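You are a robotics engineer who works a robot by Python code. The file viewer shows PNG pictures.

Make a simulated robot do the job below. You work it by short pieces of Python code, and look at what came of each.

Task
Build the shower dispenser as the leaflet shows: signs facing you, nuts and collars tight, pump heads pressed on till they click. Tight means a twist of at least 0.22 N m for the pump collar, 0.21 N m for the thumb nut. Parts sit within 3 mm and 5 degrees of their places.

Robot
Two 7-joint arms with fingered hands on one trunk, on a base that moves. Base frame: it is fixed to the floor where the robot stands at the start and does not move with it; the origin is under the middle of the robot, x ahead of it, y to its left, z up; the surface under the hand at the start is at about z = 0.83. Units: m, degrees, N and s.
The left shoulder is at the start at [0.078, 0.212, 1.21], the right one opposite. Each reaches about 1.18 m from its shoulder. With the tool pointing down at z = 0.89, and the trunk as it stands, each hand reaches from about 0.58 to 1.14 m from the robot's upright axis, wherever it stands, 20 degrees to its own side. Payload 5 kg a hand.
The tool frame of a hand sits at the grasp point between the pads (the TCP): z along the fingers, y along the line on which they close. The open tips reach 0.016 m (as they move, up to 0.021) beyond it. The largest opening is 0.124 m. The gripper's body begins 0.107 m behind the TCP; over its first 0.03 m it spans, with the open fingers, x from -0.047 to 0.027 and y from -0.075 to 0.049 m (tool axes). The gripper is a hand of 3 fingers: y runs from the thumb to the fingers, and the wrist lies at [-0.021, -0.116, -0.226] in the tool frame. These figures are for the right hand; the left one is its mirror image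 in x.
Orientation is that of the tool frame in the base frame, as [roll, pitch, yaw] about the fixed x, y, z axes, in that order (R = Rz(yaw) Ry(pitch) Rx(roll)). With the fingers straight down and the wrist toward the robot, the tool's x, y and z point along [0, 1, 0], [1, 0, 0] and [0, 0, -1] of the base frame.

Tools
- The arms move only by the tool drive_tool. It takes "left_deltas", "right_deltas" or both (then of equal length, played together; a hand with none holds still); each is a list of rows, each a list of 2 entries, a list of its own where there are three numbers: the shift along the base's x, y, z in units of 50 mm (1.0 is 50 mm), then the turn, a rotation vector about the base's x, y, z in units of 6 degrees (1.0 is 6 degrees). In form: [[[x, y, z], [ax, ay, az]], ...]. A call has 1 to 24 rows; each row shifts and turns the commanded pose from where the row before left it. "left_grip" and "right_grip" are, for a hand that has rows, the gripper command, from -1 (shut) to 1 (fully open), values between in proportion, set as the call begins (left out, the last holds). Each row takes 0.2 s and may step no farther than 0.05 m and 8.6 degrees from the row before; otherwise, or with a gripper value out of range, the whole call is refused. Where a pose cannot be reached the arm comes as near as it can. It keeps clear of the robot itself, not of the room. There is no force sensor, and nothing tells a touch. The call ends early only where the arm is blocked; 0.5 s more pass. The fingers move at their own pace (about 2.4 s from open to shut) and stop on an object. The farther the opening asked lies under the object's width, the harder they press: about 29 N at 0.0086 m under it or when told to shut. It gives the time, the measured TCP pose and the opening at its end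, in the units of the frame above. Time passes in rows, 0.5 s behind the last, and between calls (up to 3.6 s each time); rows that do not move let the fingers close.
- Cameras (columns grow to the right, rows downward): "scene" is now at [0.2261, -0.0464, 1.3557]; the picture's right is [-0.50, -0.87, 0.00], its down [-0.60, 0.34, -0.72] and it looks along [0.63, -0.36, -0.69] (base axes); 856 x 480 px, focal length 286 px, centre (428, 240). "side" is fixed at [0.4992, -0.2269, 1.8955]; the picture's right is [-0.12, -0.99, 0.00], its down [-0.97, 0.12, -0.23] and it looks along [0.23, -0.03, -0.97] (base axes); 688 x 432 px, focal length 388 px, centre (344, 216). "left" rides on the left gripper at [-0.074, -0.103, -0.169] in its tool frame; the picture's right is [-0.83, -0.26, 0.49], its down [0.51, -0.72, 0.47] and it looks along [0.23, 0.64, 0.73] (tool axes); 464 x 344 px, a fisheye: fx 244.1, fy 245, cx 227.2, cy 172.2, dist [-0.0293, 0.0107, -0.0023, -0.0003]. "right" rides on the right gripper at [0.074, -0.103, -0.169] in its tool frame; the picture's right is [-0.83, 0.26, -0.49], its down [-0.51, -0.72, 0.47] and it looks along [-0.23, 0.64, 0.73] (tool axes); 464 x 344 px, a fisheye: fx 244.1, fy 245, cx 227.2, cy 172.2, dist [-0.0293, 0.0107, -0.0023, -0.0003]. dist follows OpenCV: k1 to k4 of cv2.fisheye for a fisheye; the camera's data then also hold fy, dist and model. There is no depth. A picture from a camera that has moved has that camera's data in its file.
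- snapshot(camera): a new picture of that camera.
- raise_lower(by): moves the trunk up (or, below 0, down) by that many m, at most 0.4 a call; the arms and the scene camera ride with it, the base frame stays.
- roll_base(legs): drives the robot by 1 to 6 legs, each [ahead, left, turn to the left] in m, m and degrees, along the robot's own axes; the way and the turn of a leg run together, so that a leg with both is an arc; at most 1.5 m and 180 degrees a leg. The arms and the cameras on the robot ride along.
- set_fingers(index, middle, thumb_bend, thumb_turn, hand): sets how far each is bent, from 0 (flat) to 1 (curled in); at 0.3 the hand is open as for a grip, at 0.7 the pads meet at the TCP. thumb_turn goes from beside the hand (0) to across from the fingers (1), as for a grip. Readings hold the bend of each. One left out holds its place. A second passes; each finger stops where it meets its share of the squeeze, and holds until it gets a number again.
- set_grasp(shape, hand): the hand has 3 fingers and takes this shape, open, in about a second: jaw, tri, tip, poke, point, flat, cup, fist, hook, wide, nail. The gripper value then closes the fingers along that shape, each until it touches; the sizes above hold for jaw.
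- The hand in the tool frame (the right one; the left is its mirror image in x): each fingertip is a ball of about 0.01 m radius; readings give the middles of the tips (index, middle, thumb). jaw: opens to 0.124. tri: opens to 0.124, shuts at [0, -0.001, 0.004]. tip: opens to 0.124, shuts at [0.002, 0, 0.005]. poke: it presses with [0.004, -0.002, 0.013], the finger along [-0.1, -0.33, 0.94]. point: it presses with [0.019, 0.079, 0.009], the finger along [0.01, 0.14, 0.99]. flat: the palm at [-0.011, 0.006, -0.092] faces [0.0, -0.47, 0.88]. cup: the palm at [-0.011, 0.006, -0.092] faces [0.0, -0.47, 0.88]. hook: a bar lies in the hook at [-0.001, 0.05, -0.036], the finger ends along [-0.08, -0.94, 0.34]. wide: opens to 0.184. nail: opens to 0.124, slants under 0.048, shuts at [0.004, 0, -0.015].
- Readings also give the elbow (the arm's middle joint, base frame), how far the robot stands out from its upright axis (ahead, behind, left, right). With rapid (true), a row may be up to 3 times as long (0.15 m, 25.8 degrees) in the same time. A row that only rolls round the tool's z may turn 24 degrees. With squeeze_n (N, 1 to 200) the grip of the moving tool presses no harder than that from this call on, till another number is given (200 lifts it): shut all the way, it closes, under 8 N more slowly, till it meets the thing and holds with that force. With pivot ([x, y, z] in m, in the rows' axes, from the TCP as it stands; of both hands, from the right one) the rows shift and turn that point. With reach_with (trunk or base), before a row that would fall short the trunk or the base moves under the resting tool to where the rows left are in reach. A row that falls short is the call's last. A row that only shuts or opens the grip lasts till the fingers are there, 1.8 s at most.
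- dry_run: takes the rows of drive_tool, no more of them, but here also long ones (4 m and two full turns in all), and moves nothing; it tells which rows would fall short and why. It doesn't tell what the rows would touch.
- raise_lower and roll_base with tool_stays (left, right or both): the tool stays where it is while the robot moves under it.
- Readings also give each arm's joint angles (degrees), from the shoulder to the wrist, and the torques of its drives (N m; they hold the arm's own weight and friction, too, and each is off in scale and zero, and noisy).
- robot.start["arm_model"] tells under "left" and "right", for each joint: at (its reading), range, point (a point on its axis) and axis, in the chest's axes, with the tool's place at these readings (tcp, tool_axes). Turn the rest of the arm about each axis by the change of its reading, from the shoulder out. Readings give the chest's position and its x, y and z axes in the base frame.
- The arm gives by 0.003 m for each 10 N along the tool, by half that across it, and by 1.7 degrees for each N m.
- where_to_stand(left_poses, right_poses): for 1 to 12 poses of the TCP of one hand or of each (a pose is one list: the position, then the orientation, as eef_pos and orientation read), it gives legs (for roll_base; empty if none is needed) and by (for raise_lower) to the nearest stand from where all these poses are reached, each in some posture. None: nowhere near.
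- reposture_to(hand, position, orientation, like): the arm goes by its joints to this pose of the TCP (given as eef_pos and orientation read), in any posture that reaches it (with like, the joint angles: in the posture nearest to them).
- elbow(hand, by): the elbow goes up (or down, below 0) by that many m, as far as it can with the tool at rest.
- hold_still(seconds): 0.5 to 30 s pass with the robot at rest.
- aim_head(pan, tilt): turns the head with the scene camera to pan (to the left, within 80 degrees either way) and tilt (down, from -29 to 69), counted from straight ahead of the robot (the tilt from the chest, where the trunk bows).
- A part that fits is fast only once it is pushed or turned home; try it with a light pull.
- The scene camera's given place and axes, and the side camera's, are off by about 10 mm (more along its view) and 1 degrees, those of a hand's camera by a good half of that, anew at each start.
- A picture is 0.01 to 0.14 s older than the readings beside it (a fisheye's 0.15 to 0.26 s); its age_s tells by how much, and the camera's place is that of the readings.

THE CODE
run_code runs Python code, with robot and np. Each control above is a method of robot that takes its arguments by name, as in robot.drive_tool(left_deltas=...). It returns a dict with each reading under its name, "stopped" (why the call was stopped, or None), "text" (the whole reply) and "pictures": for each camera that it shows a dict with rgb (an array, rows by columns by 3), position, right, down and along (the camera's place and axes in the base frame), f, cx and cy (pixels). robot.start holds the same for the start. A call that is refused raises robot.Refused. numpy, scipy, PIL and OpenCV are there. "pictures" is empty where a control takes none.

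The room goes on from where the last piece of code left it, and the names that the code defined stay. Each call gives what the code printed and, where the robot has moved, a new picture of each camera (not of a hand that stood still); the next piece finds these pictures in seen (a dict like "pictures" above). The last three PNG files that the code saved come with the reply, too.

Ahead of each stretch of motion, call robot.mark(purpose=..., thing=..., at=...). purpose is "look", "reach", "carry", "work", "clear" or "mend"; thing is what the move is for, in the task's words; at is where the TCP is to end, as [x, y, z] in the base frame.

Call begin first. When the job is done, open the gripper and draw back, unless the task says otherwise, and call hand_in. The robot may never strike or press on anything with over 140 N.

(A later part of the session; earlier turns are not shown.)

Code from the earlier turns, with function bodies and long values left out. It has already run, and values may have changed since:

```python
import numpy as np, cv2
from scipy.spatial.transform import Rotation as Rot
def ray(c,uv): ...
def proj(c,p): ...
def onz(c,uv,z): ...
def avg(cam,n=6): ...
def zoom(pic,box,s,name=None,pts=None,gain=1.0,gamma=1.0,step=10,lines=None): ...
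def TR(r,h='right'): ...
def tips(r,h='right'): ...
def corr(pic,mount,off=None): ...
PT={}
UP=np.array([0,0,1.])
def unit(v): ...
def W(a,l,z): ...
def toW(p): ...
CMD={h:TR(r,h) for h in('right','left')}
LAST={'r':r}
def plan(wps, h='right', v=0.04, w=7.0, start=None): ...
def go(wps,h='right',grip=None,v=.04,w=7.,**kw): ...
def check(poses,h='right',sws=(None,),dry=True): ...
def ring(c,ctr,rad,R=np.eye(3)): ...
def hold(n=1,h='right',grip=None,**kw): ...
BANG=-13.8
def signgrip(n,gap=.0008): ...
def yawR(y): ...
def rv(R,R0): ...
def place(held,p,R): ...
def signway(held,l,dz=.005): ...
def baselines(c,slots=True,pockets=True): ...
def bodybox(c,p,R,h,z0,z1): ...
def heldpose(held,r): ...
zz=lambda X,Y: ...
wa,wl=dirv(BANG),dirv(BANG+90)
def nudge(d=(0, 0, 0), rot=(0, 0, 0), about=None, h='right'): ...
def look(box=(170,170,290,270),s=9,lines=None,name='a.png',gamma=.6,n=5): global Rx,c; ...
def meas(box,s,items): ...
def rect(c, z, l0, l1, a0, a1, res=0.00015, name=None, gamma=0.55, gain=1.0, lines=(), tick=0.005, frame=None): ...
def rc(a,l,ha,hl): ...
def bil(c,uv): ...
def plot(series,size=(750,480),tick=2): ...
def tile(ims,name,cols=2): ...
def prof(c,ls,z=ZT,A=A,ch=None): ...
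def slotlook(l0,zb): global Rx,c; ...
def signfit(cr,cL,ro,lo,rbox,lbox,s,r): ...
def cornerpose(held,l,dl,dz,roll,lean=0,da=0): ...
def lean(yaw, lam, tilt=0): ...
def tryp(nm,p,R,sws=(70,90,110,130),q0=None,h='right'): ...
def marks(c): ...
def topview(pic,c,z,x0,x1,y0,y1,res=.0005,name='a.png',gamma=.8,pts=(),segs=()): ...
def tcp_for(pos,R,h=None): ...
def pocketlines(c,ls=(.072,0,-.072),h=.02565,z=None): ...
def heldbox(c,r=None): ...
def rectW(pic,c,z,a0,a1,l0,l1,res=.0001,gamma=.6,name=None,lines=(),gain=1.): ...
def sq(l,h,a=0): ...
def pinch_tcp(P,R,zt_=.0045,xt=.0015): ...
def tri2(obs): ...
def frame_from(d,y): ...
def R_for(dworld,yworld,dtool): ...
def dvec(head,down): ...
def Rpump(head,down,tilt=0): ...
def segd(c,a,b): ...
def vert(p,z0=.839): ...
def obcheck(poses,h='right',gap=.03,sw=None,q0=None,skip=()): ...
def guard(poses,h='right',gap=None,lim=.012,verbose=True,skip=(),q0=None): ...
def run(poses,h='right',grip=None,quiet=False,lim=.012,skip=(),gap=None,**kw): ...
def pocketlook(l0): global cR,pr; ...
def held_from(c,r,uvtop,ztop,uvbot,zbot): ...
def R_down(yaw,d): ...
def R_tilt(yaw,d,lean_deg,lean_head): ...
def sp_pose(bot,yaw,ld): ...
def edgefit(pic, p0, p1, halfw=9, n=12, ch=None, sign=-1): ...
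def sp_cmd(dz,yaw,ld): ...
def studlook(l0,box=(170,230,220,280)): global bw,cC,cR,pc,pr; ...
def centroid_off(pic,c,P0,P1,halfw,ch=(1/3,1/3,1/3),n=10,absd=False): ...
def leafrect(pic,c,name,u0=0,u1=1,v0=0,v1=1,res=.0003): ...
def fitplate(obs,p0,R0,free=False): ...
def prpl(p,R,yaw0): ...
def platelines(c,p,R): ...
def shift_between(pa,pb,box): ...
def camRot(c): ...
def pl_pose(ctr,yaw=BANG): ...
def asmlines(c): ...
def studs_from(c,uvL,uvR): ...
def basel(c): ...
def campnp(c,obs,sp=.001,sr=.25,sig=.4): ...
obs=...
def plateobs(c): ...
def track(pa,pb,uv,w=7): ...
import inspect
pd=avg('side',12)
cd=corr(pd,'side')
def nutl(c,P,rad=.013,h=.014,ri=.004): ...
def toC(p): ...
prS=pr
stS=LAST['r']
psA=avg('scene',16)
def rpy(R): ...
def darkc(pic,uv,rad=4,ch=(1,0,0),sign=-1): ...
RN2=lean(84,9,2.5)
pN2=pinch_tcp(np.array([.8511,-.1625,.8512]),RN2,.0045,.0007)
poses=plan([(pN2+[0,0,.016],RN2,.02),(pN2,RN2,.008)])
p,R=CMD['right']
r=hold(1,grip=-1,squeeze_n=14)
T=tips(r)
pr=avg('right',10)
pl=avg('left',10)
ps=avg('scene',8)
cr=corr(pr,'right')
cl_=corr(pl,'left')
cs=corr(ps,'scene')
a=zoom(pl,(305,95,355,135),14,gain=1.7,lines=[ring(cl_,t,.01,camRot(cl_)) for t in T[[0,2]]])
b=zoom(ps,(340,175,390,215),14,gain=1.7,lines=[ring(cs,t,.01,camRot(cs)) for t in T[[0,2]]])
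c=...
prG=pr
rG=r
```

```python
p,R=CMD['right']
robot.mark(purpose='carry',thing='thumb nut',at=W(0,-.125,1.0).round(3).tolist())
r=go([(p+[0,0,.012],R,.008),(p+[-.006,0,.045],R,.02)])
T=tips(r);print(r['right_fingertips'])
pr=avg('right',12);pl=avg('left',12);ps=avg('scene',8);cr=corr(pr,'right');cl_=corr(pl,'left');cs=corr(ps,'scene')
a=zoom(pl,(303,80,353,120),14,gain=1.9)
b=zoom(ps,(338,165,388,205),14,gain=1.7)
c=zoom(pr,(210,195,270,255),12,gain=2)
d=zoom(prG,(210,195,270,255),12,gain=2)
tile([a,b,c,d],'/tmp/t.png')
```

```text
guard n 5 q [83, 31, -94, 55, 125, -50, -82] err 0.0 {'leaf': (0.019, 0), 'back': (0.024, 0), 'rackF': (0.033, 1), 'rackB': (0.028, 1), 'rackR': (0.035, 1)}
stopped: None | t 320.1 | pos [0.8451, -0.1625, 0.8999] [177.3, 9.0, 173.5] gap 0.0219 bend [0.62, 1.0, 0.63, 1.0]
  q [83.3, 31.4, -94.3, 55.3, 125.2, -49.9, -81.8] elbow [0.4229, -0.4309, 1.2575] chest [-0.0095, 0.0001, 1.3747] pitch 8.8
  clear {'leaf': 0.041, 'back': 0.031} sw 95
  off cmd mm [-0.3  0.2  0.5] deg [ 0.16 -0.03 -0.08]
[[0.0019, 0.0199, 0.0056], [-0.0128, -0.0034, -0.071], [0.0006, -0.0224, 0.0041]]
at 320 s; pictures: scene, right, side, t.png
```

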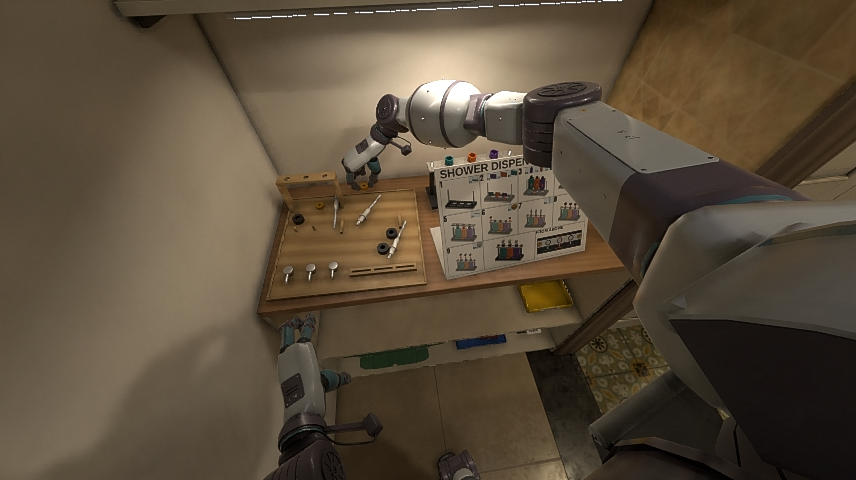

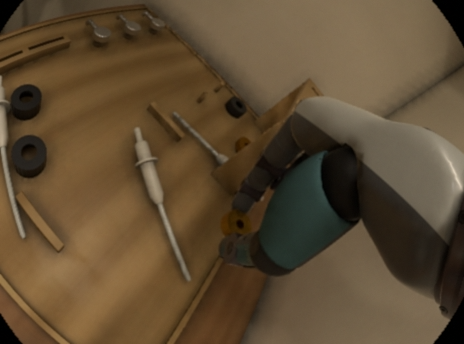

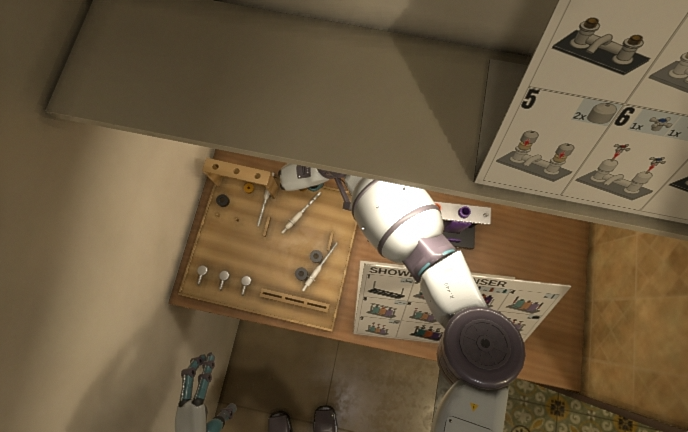

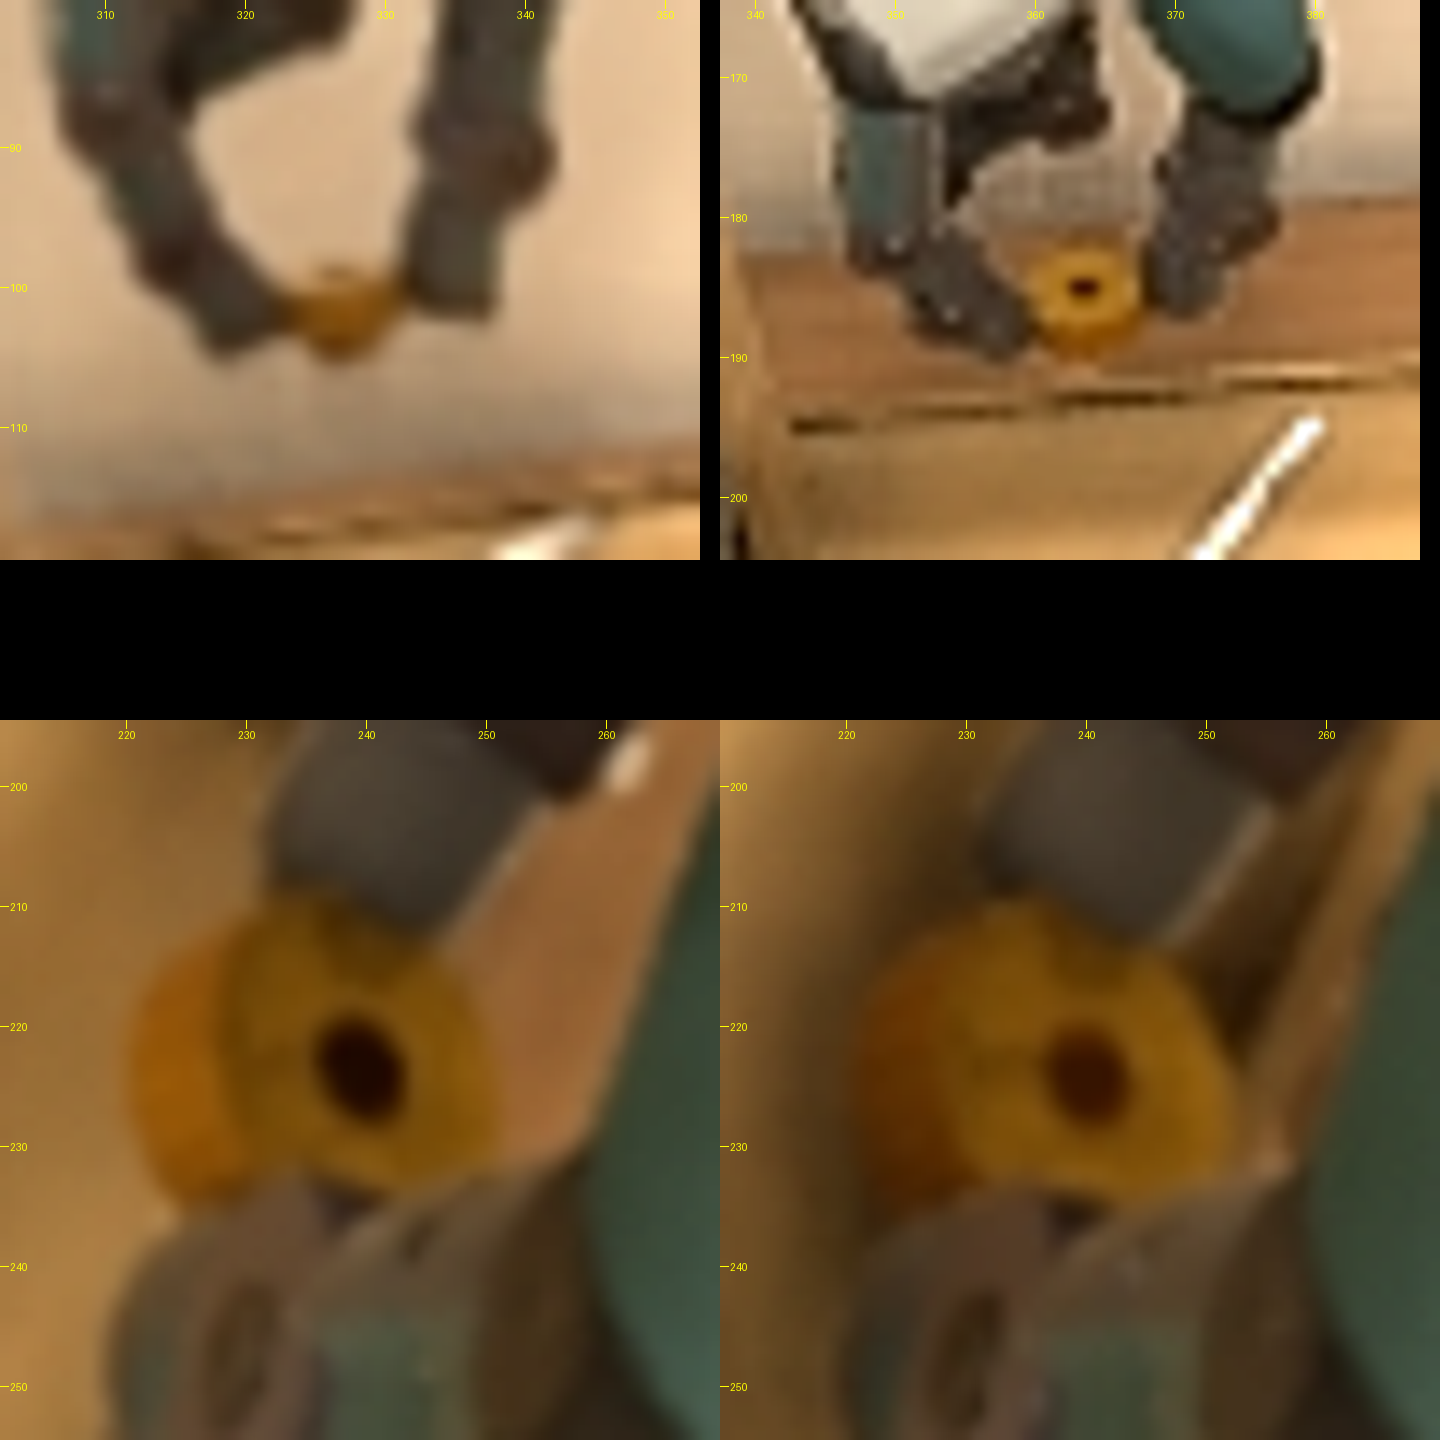

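```python
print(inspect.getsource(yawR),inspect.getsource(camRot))
# camera in the tool frame: nominal place, mean of the given axes
def camtool(pairs):
    Rs=[TR(r_)[1].T@camRot(p_) for r_,p_ in pairs]; ps_=[(np.array(p_['position'])-TR(r_)[0])@TR(r_)[1] for r_,p_ in pairs]
    return np.mean(ps_,0),Rot.from_matrix(Rs).mean().as_matrix(),np.std(ps_,0)
pc,Rc,sd=camtool([(r,pr),(rG,prG),(stS,prS)]);print(pc,Rc.T,sd)
def camat(p,R,pic=None):
    c=dict(pr if pic is None else pic); c['position']=p+R@np.array([.074,-.103,-.169]); c['right'],c['down'],c['along']=(R@Rc).T; return corr(c,'right')
CT=camat(np.zeros(3),np.eye(3))
uG=darkc(prG,(240,224),7);uN=darkc(pr,(239.4,223.5),7);print(uG,uN)
pG,RG=TR(rG); NG=(onz(camat(pG,RG),uG,.8536)-pG)@RG; print('nut top in tool, on the floor',NG*1000)
o,d=ray(CT,uN)
for z in (.001,.002,.003,.004): print((o+d*(z-o[2])/d[2])*1000)
```

```text
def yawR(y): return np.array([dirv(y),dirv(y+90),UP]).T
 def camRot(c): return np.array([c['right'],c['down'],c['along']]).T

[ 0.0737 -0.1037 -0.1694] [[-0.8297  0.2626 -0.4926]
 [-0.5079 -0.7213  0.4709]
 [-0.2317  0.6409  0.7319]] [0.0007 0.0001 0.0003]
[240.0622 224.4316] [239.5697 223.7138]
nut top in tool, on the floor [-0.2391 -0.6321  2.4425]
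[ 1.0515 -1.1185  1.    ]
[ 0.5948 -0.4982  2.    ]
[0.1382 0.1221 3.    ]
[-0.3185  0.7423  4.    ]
at 320 s; pictures: none, as the robot has not moved
```

```python
NT=np.array([.0005,-.0004,.0022]); NA=RG.T@UP
Rn=CMD['right'][1]   # nut upright with this orientation at yaw 84
def nutpose(top,yaw,R0=None,y0=84,nt=None):
    R=yawR(yaw-y0)@(Rn if R0 is None else R0); return np.array(top)-R@(NT if nt is None else nt),R
SR=W(0,-.1252,0)
hov=nutpose(SR+[0,0,1.010],BANG+62)
wps=[(*nutpose((.80,-.19,.99),55),.04),(*nutpose(W(0,.17,1.035),25),.045),(*nutpose(W(0,-.06,1.03),BANG+45),.045),(*nutpose(SR+[0,0,1.024],BANG+60),.03),(*hov,.012)]
poses=plan(wps)
guard(poses);check(poses,sws=(None,90,108),dry=False)
print(np.array([toW(p) for p,R in poses]).round(3))
```

```text
guard n 19 q [107, 73, -119, 76, 133, -41, -71] err 0.0 {'shelf': (0.028, 6), 'back': (0.036, 0), 'rackF': (0.044, 0), 'rackB': (0.043, 0)}
check sw None n 19 end q [ 107.   73. -119.   76.  133.  -41.  -71.] sw 109 err 0.0 {'leaf': (0.046, 0), 'shelf': (0.028, 6), 'back': (0.036, 0), 'right': (0.067, 16)}
check sw 90 n 19 end q [ 68.  74. -66.  76. 112. -51. -62.] sw 90 err 0.0 {'leaf': (0.044, 0), 'shelf': (0.058, 9), 'back': (0.036, 0), 'right': (0.065, 17)}
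check sw 108 n 19 end q [ 106.   73. -117.   76.  132.  -41.  -70.] sw 108 err 0.0 {'leaf': (0.046, 0), 'shelf': (0.053, 6), 'back': (0.036, 0), 'right': (0.066, 15)}
[[ 0.042  0.336  0.907]
 [ 0.034  0.329  0.926]
 [ 0.026  0.32   0.948]
 [ 0.017  0.311  0.969]
 [ 0.01   0.299  0.989]
 [ 0.006  0.274  1.002]
 [ 0.004  0.244  1.012]
 [ 0.003  0.214  1.022]
 [ 0.001  0.184  1.032]
 [ 0.     0.147  1.036]
 [ 0.     0.104  1.036]
 [ 0.     0.061  1.035]
 [ 0.     0.017  1.034]
 [ 0.    -0.026  1.033]
 [ 0.    -0.065  1.031]
 [ 0.    -0.096  1.029]
 [ 0.    -0.118  1.024]
 [ 0.    -0.125  1.016]
 [ 0.    -0.125  1.012]]
at 320 s; pictures: none, as the robot has not moved
```

```python
wps=[(*nutpose((.79,-.19,.985),45),.04),(*nutpose(W(0,.17,1.032),15),.045),(*nutpose(W(0,-.06,1.03),BANG+45),.045),(*nutpose(SR+[0,0,1.024],BANG+60),.03),(*hov,.012)]
poses=plan(wps)
r=run(poses,lim=.025)
def shot(n=10):
    global pr,pl,ps,cr,cl_,cs,pd,cd
    pr=avg('right',n);pl=avg('left',n);ps=avg('scene',n);pd=avg('side',n)
    cr=camat(*TR(LAST['r']),pr);cl_=corr(pl,'left');cs=corr(ps,'scene');cd=corr(pd,'side')
shot()
p,R=TR(r);Ntop=p+R@NT
zoom(pr,(150,160,310,300),8,'/tmp/t.png',gain=1.6,lines=asmlines(cr)+nutl(cr,Ntop,h=.009))
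u=proj(cs,SR+[0,0,.99]);zoom(ps,(u[0]-30,u[1]-30,u[0]+30,u[1]+15),18,'/tmp/u.png',gain=1.3,lines=asmlines(cs)[1:2]+nutl(cs,Ntop,h=.009))
```

```text
guard n 20 q [107, 73, -120, 76, 133, -41, -71] err 0.0 {'leaf': (0.043, 0), 'shelf': (0.035, 6), 'back': (0.037, 0), 'rackF': (0.043, 0), 'rackB': (0.041, 0), 'rackR': (0.044, 0)}
stopped: None | t 324.5 | pos [0.6915, -0.6039, 1.0129] [177.6, 9.0, 137.8] gap 0.0241 bend [0.63, 1.0, 0.62, 1.0]
  q [99.2, 74.0, -108.7, 76.3, 128.0, -43.0, -68.3] elbow [0.1721, -0.6627, 1.3619] chest [-0.0091, 0.0001, 1.3748] pitch 8.6
  clear {'leaf': 0.061, 'shelf': 0.064, 'back': 0.079, 'right': 0.067} sw 105
  off cmd mm [ 0.4 -0.9  0.6] deg [-0.1   0.08 -0.02]
at 324 s; pictures: scene, right, side, t.png, u.png
```

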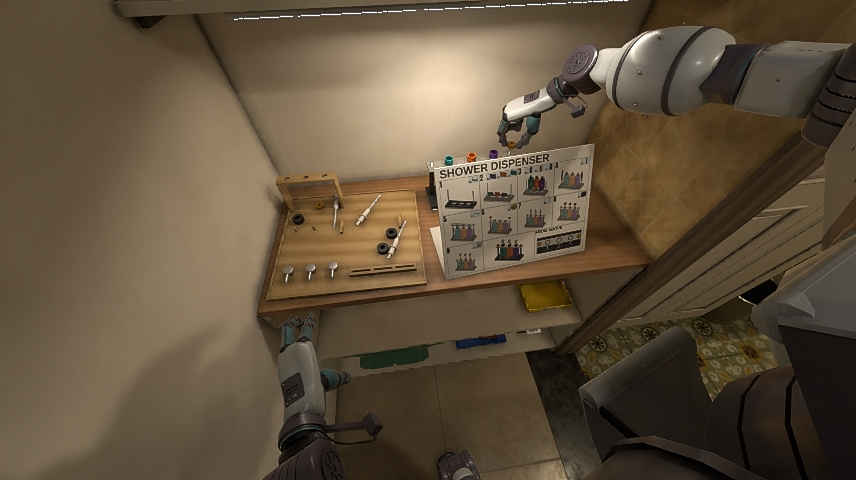

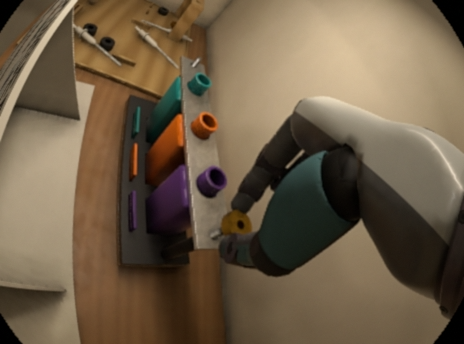

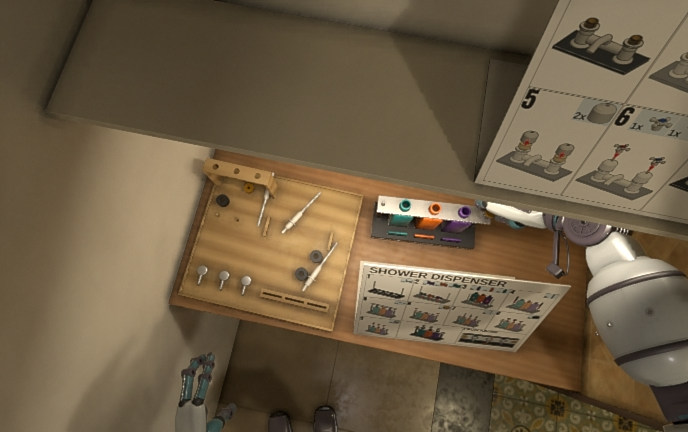

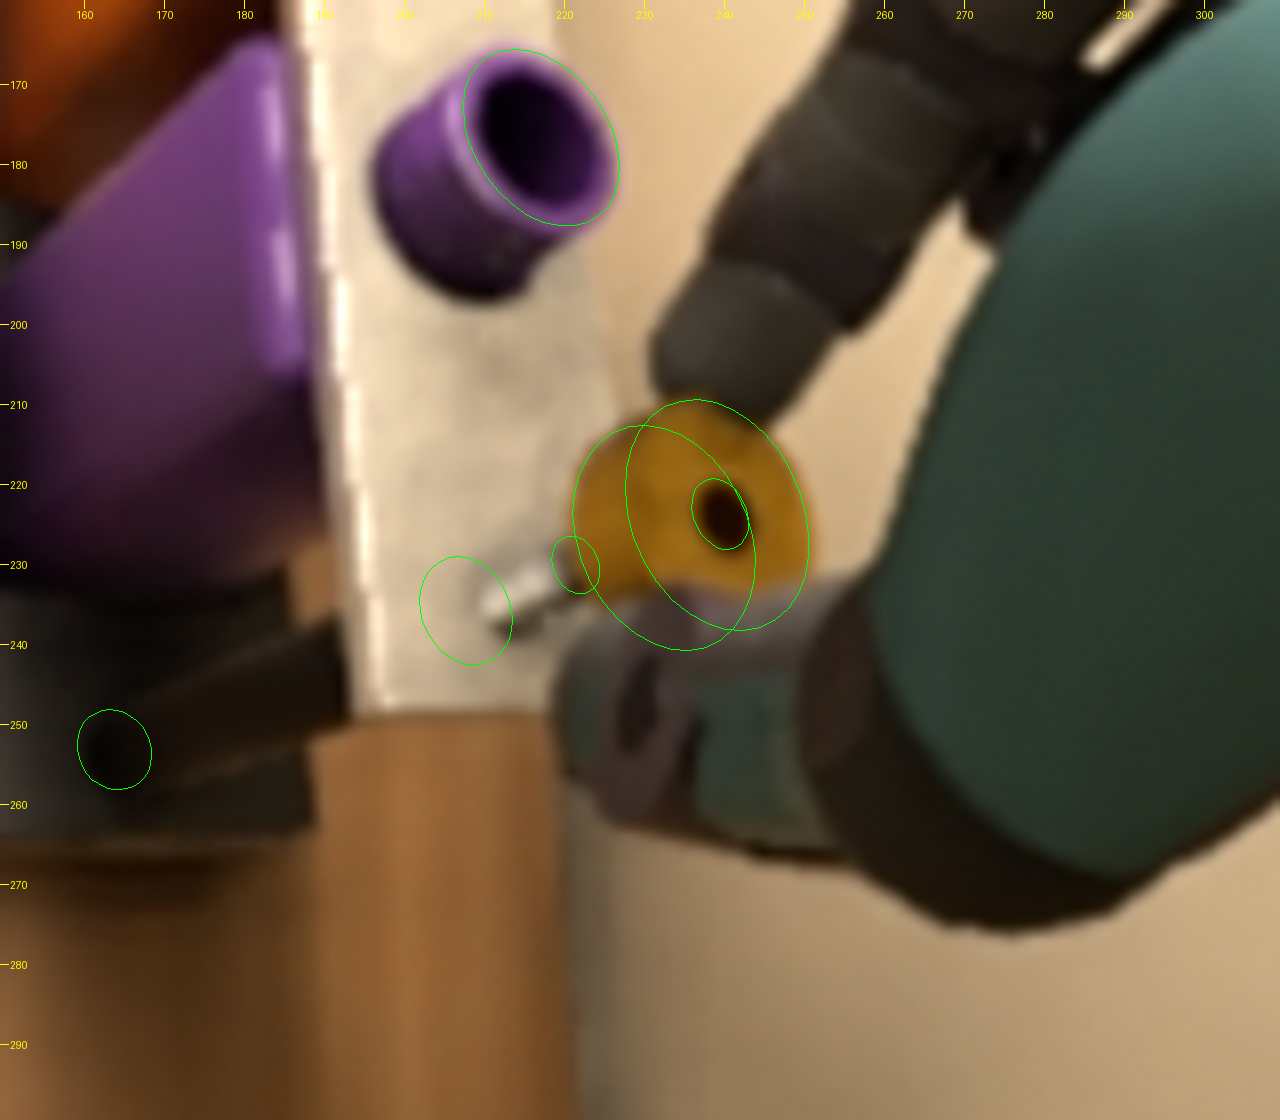

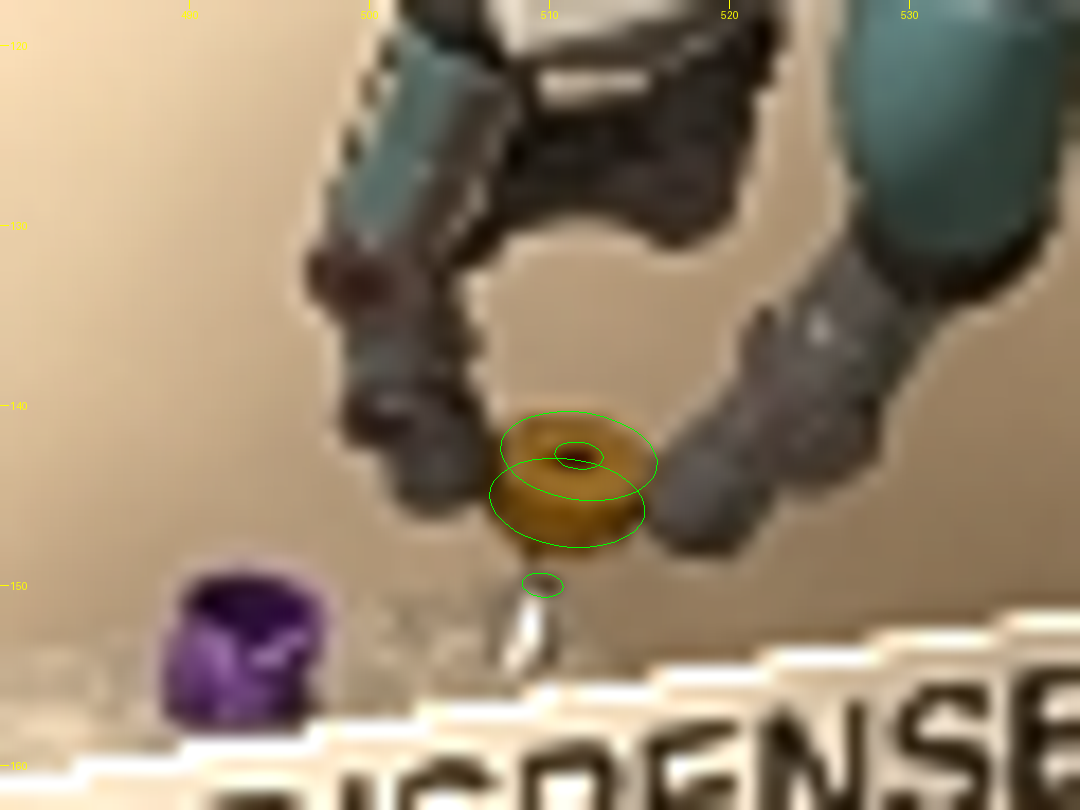

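```python
print([(toW(P_).round(4),uv) for P_,uv in obs])
def platel(c,z=.968): 
    C=[W(.021,.138,z),W(.021,-.138,z),W(-.021,-.138,z),W(-.021,.138,z),W(.021,.138,z)]
    return [proj(c,np.linspace(C[i],C[i+1],12)) for i in range(4)]+[ring(c,W(0,l,z),.0048) for l in (.125,-.125)]
L=asmlines(cr)+platel(cr)+basel(cr)
a=zoom(pr,(110,45,230,165),8,gain=1.6,lines=L); b=zoom(pr,(110,160,230,280),8,gain=1.9,lines=L)
a2=zoom(pr,(110,45,230,165),8,gain=1.6); b2=zoom(pr,(110,160,230,280),8,gain=1.9)
tile([a,b,a2,b2],'/tmp/t.png')
```

```text
[(array([-0.0257,  0.0977,  0.8555]), (112.5, 241)), (array([-0.0257,  0.0463,  0.8555]), (147.7, 260.2)), (array([-0.0257,  0.0256,  0.8555]), (162.8, 267.3)), (array([-0.0257, -0.0257,  0.8555]), (197.5, 283)), (array([-0.0256, -0.0464,  0.8555]), (211, 288.5)), (array([-0.0257, -0.0976,  0.8555]), (241.8, 300.3)), (array([-0.0513,  0.0977,  0.8555]), (103.7, 258)), (array([-0.0513,  0.0257,  0.8555]), (155.3, 285)), (array([-0.0513, -0.0463,  0.8555]), (205.8, 306)), (array([-0.061 ,  0.139 ,  0.8555]), (71.5, 247.5)), (array([-0.061 , -0.139 ,  0.8555]), (259.3, 329.7))]
at 324 s; pictures: t.png
```

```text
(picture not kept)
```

```python
def profile(pic,c,P0,P1,halfmm=9,ch=(1/3,1/3,1/3),n=8,step=.5):
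    # brightness across the projected axis P0-P1, against the offset in mm; returns the offset's world direction
    M=(P0+P1)/2; v=M-np.array(c['position']); e=unit(np.cross(UP,v))  # to the left in the view
    g=np.asarray(pic['rgb'],np.float32)@np.array(ch,np.float32); s=np.arange(-halfmm,halfmm+.01,step); V=[]
    for k in np.linspace(0,1,n):
        U=proj(c,P0+(P1-P0)*k+s[:,None]*e*.001).astype(np.float32); V.append(cv2.remap(g,U[None,:,0],U[None,:,1],cv2.INTER_CUBIC)[0])
    print('left dir (a,l)',round(e@wa,2),round(e@wl,2)); print(' '.join('%.1f:%d'%(a_,b_) for a_,b_ in zip(s,np.mean(V,0)))); return e
print(toW(Ntop),R@NA)
ax=lambda z:np.array([Ntop[0],Ntop[1],z])
profile(pr,cr,ax(.974),ax(.980))
profile(ps,cs,ax(.976),ax(.983))
profile(psA,corr(psA,'scene'),ax(.976),ax(.983))
profile(ps,cs,ax(1.0095),ax(1.0105),7,ch=(1,0,0))
zoom(pr,(200,215,235,245),30,'/tmp/t.png',gain=1.3,lines=[proj(cr,np.array([ax(.968),ax(1.01)])),ring(cr,ax(.968),.0035),ring(cr,ax(.987),.0035)],step=5)
```

```text
[ 0.0006 -0.126   1.0106] [0.0012 0.0013 1.    ]
left dir (a,l) -0.33 0.94
-9.0:50 -8.5:55 -8.0:59 -7.5:63 -7.0:65 -6.5:67 -6.0:66 -5.5:65 -5.0:63 -4.5:61 -4.0:58 -3.5:53 -3.0:48 -2.5:46 -2.0:49 -1.5:59 -1.0:74 -0.5:89 0.0:103 0.5:110 1.0:113 1.5:113 2.0:109 2.5:104 3.0:98 3.5:92 4.0:89 4.5:88 5.0:89 5.5:91 6.0:92 6.5:94 7.0:96 7.5:98 8.0:100 8.5:102 9.0:105
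left dir (a,l) 0.51 0.86
-9.0:92 -8.5:92 -8.0:92 -7.5:92 -7.0:93 -6.5:93 -6.0:94 -5.5:94 -5.0:94 -4.5:91 -4.0:87 -3.5:82 -3.0:80 -2.5:81 -2.0:89 -1.5:102 -1.0:121 -0.5:140 0.0:159 0.5:174 1.0:181 1.5:179 2.0:169 2.5:154 3.0:136 3.5:117 4.0:102 4.5:90 5.0:84 5.5:81 6.0:81 6.5:83 7.0:85 7.5:88 8.0:90 8.5:92 9.0:95
left dir (a,l) 0.51 0.86
-9.0:58 -8.5:58 -8.0:58 -7.5:58 -7.0:58 -6.5:58 -6.0:58 -5.5:58 -5.0:58 -4.5:58 -4.0:58 -3.5:59 -3.0:59 -2.5:59 -2.0:59 -1.5:59 -1.0:60 -0.5:60 0.0:60 0.5:60 1.0:60 1.5:60 2.0:60 2.5:60 3.0:60 3.5:60 4.0:60 4.5:60 5.0:60 5.5:60 6.0:60 6.5:60 7.0:60 7.5:60 8.0:60 8.5:60 9.0:60
left dir (a,l) 0.51 0.86
-7.0:111 -6.5:111 -6.0:112 -5.5:113 -5.0:112 -4.5:109 -4.0:103 -3.5:94 -3.0:85 -2.5:75 -2.0:65 -1.5:56 -1.0:48 -0.5:43 0.0:40 0.5:40 1.0:42 1.5:45 2.0:50 2.5:56 3.0:63 3.5:70 4.0:78 4.5:86 5.0:93 5.5:98 6.0:101 6.5:103 7.0:104
at 324 s; pictures: t.png
```

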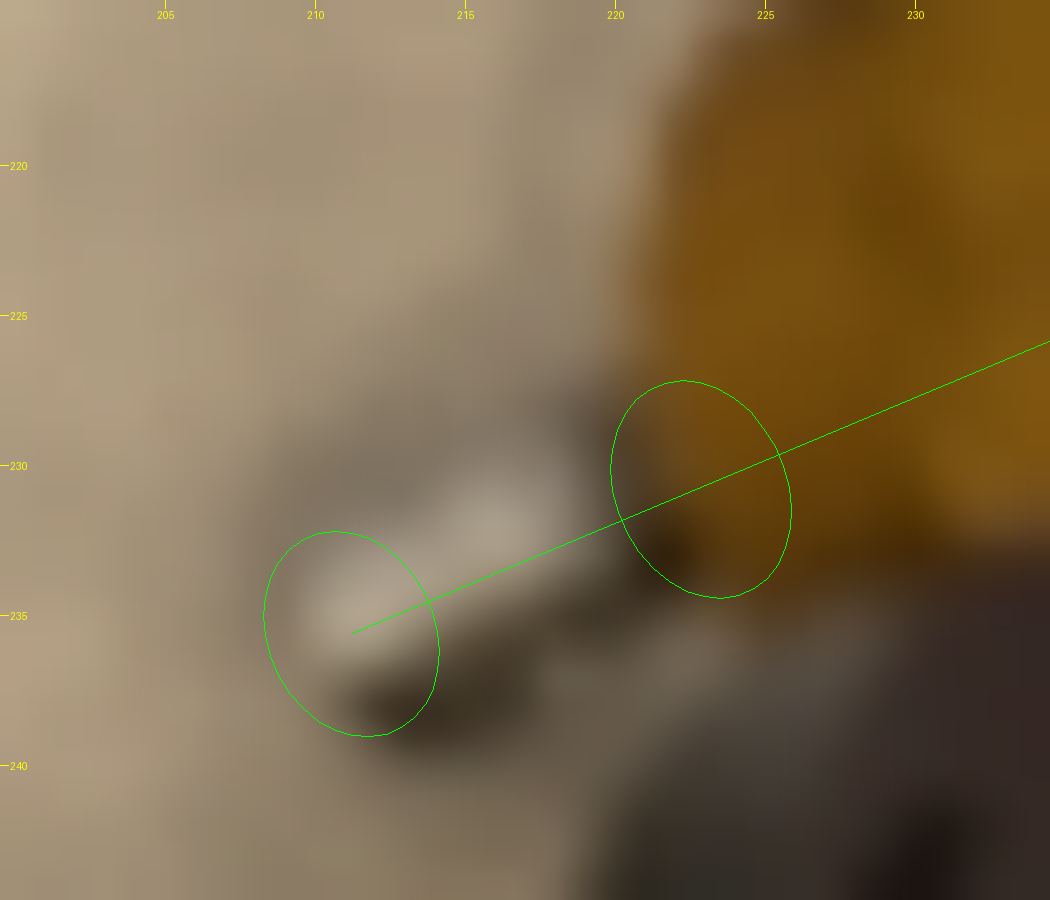

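```python
p1,R1=nudge((.0007,.0005,-.004)); p2=p1+[0,0,-.008]
r=go([(p1,R1,.004),(p2,R1,.003)])
prev=pr; shot()
p,R=TR(r);Ntop=p+R@NT;print(toW(Ntop),darkc(pr,(239.5,223.7),7),r['right_joint torques'])
a=zoom(pr,(195,195,265,255),12,gain=1.6,lines=[ring(cr,ax(.968),.0035)]);b=zoom(prev,(195,195,265,255),12,gain=1.6)
u=proj(cs,SR+[0,0,.99]);c=zoom(ps,(u[0]-20,u[1]-20,u[0]+25,u[1]+12),18,gain=1.3,lines=nutl(cs,Ntop,h=.009))
tile([a,b,c],'/tmp/t.png')
```

```text
guard n 6 q [98, 74, -109, 76, 129, -42, -69] err 0.0 {}
stopped: None | t 325.8 | pos [0.6922, -0.602, 1.0005] [177.6, 8.9, 137.7] gap 0.0248 bend [0.63, 1.0, 0.62, 1.0]
  q [97.9, 73.6, -108.4, 75.8, 128.6, -42.2, -69.1] elbow [0.1784, -0.6594, 1.3593] chest [-0.009, -0.0001, 1.3748] pitch 8.6
  clear {'leaf': 0.051, 'shelf': 0.071, 'back': 0.079, 'right': 0.067} sw 105
  off cmd mm [0.3 0.7 0.2] deg [-0.03  0.15 -0.12]
[ 0.0008 -0.124   0.9982] [240.3362 224.1634] [29.64, 0.99, 12.87, -2.78, 1.05, 1.01, 0.29]
at 326 s; pictures: scene, right, side, t.png
```

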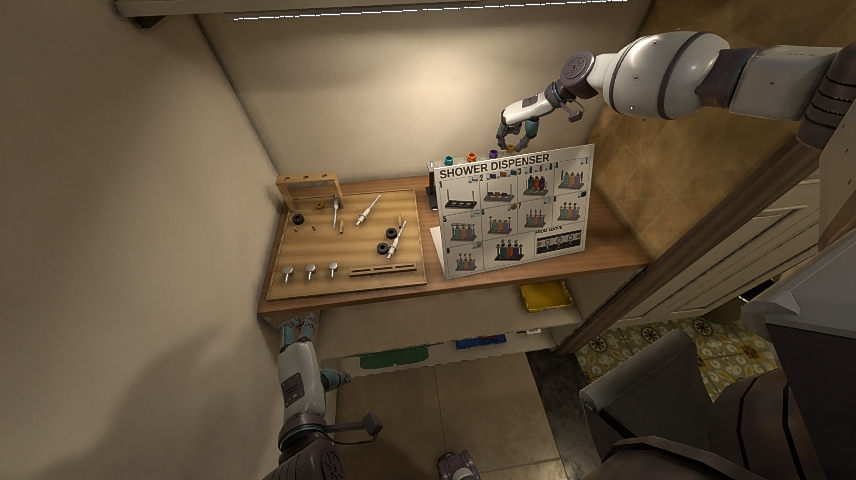

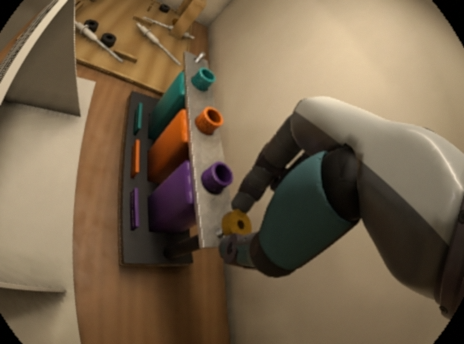

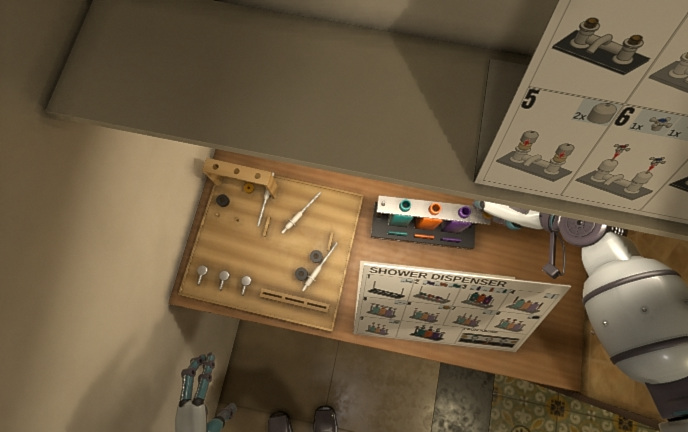

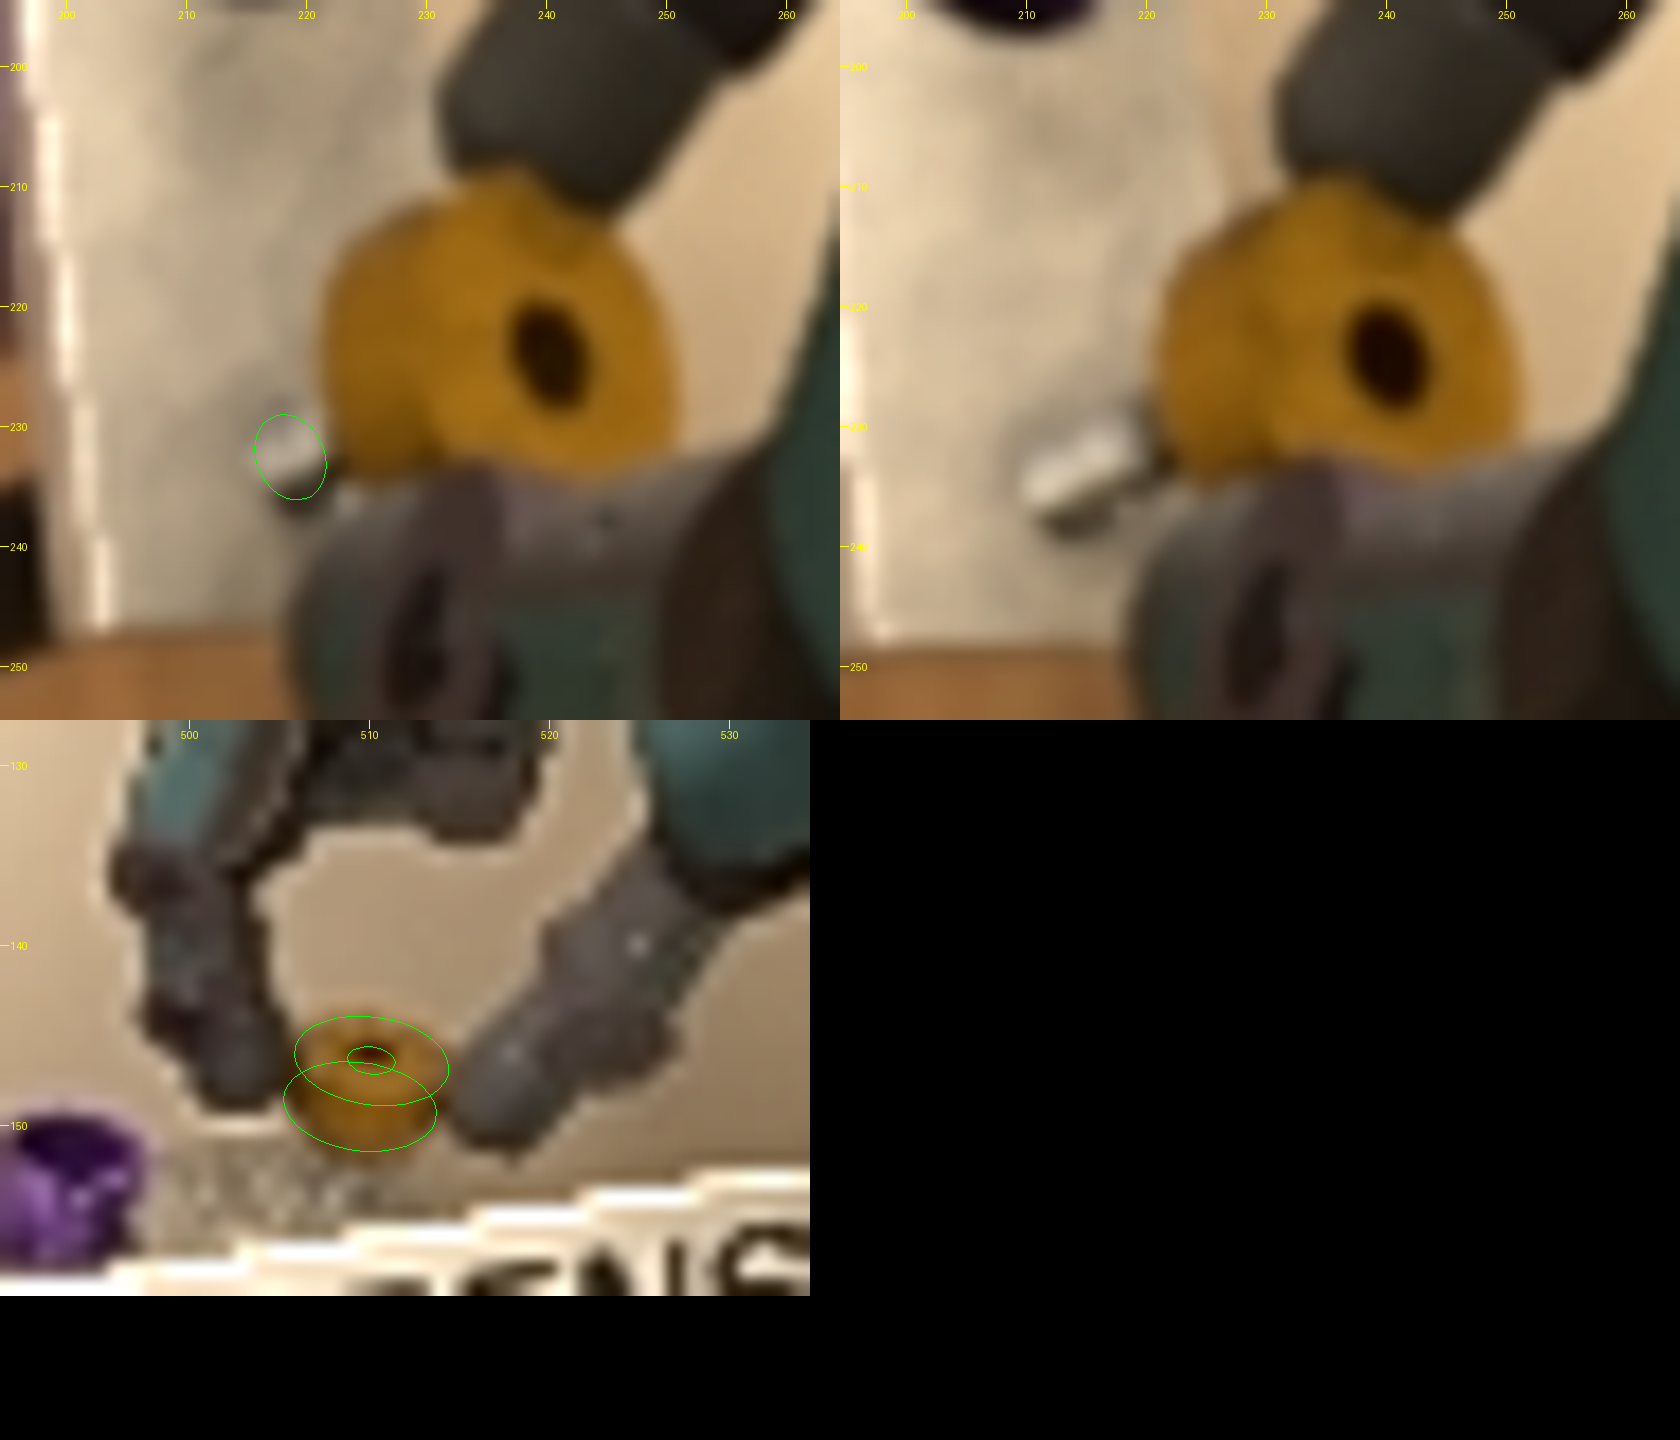

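```python
from scipy.optimize import least_squares
def edge_pts(pic,c,ctr,ax_,rad,angs,ch,sign,rng=3.):
    # edge points near a circle; angle 0 points away from the camera
    v=ctr-np.array(c['position']); e1=unit(v-ax_*(v@ax_)); e2=np.cross(ax_,e1); g=np.asarray(pic['rgb'],np.float32)
    g=ch(g).astype(np.float32); out=[]
    for t in np.radians(angs):
        f=lambda t:proj(c,ctr+rad*(np.cos(t)*e1+np.sin(t)*e2)); u=f(t); tg=unit(f(t+.01)-f(t-.01)); n=np.array([tg[1],-tg[0]])
        if n@(u-proj(c,ctr))<0:n=-n
        s=np.arange(-rng,rng+.01,.1); U=(u+s[:,None]*n).astype(np.float32); val=cv2.remap(g,U[None,:,0],U[None,:,1],cv2.INTER_CUBIC)[0]
        d=np.convolve(np.gradient(val)*sign,np.ones(7)/7,'same'); w=np.clip(d-.5*d.max(),0,None)
        out.append(u+n*(w@s)/max(w.sum(),1e-9))
    return np.array(out)
def cdist(c,ctr,ax_,rad,U):
    e1=unit(np.cross(ax_,[1,.3,0])); e2=np.cross(ax_,e1); t=np.linspace(0,2*np.pi,721)[:,None]; Q=proj(c,ctr+rad*(np.cos(t)*e1+np.sin(t)*e2)); u0=proj(c,ctr)
    i=np.argmin(np.linalg.norm(U[:,None]-Q[None],axis=2),1)%720; tg=Q[i+1]-Q[i]; n=np.c_[tg[:,1],-tg[:,0]]; n/=np.linalg.norm(n,axis=1)[:,None]
    n*=np.sign(((Q[i]-u0)*n).sum(1))[:,None]; return ((U-Q[i])*n).sum(1)
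SAT=lambda g:g[...,2]/(g[...,0]+3); LUM=lambda g:g[...,0]
def fitnut(pic,c,ctr,ax_,dims=(.0134,.009,.0038),free=False,far=range(-40,41,10),near=range(120,215,10)):
    ctr=np.array(ctr,float); e1=unit(np.cross(ax_,[0,1,0])); e2=np.cross(ax_,e1); x=np.r_[np.zeros(5),dims]; c0=ctr.copy()
    get=lambda x:(c0+x[:3],unit(ax_+x[3]*e1+x[4]*e2))
    vd=unit(ctr-np.array(c['position']))
    for it in range(4):
        C,A_=get(x)
        U1=edge_pts(pic,c,C,A_,x[5],list(far),SAT,1);U2=edge_pts(pic,c,C-A_*x[6],A_,x[5],list(near),SAT,1);U3=edge_pts(pic,c,C,A_,x[7],range(0,360,20),LUM,1,2.)
        def f(x):
            C,A_=get(x); return np.r_[cdist(c,C,A_,x[5],U1),cdist(c,C-A_*x[6],A_,x[5],U2),cdist(c,C,A_,x[7],U3),(x[:3]@vd)/.002*.2,(x[5:]-dims)/(.002 if free else 1e-5)*.2,x[3:5]/(1e-4 if free else 1)]
        s=least_squares(f,x,x_scale=[.001]*3+[.05]*2+[.001]*3,loss='soft_l1',f_scale=.3,diff_step=None); x=s.x
    C,A_=get(x); return C,A_,x[5:],np.sqrt(np.mean(s.fun**2)),np.r_[U1,U2,U3]
ims=[]
C,A_,dims,rms,U=fitnut(prG,CT,NG,NA,free=True);print('floor',C*1000,dims*1000,rms);ND=tuple(dims)
def nl(c,C,A_,d):
    F=np.array([unit(np.cross(A_,[0,1,0])),np.cross(A_,unit(np.cross(A_,[0,1,0]))),A_]).T; return [ring(c,C,d[0],F),ring(c,C-A_*d[1],d[0],F),ring(c,C,d[2],F)]
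ims.append(zoom(prG,(212,200,262,245),14,gain=1.8,pts=U,lines=nl(CT,C,A_,ND)))
for nm,p_ in (('hover',prev),('now',pr)):
    C,A_,dims,rms,U=fitnut(p_,CT,NT,NA,ND);print(nm,(C*1000).round(1),A_.round(3),NA.round(3),'tilt',np.degrees(np.arccos(A_@NA)).round(1),rms)
    ims.append(zoom(p_,(212,200,262,245),14,gain=1.5,pts=U,lines=nl(CT,C,A_,ND)))
tile(ims,'/tmp/t.png')
```

```text
floor [-0.2793 -0.5548  2.2914] [14.0956  9.5056  3.7691] 0.7109462102205425
hover [-2.   1.7  6.1] [-0.224  0.041 -0.974] [-0.156  0.043 -0.987] tilt 3.9 0.581645689020089
now [-2.2  2.   6. ] [-0.254  0.063 -0.965] [-0.156  0.043 -0.987] tilt 5.8 0.5479174320614284
at 326 s; pictures: t.png
```

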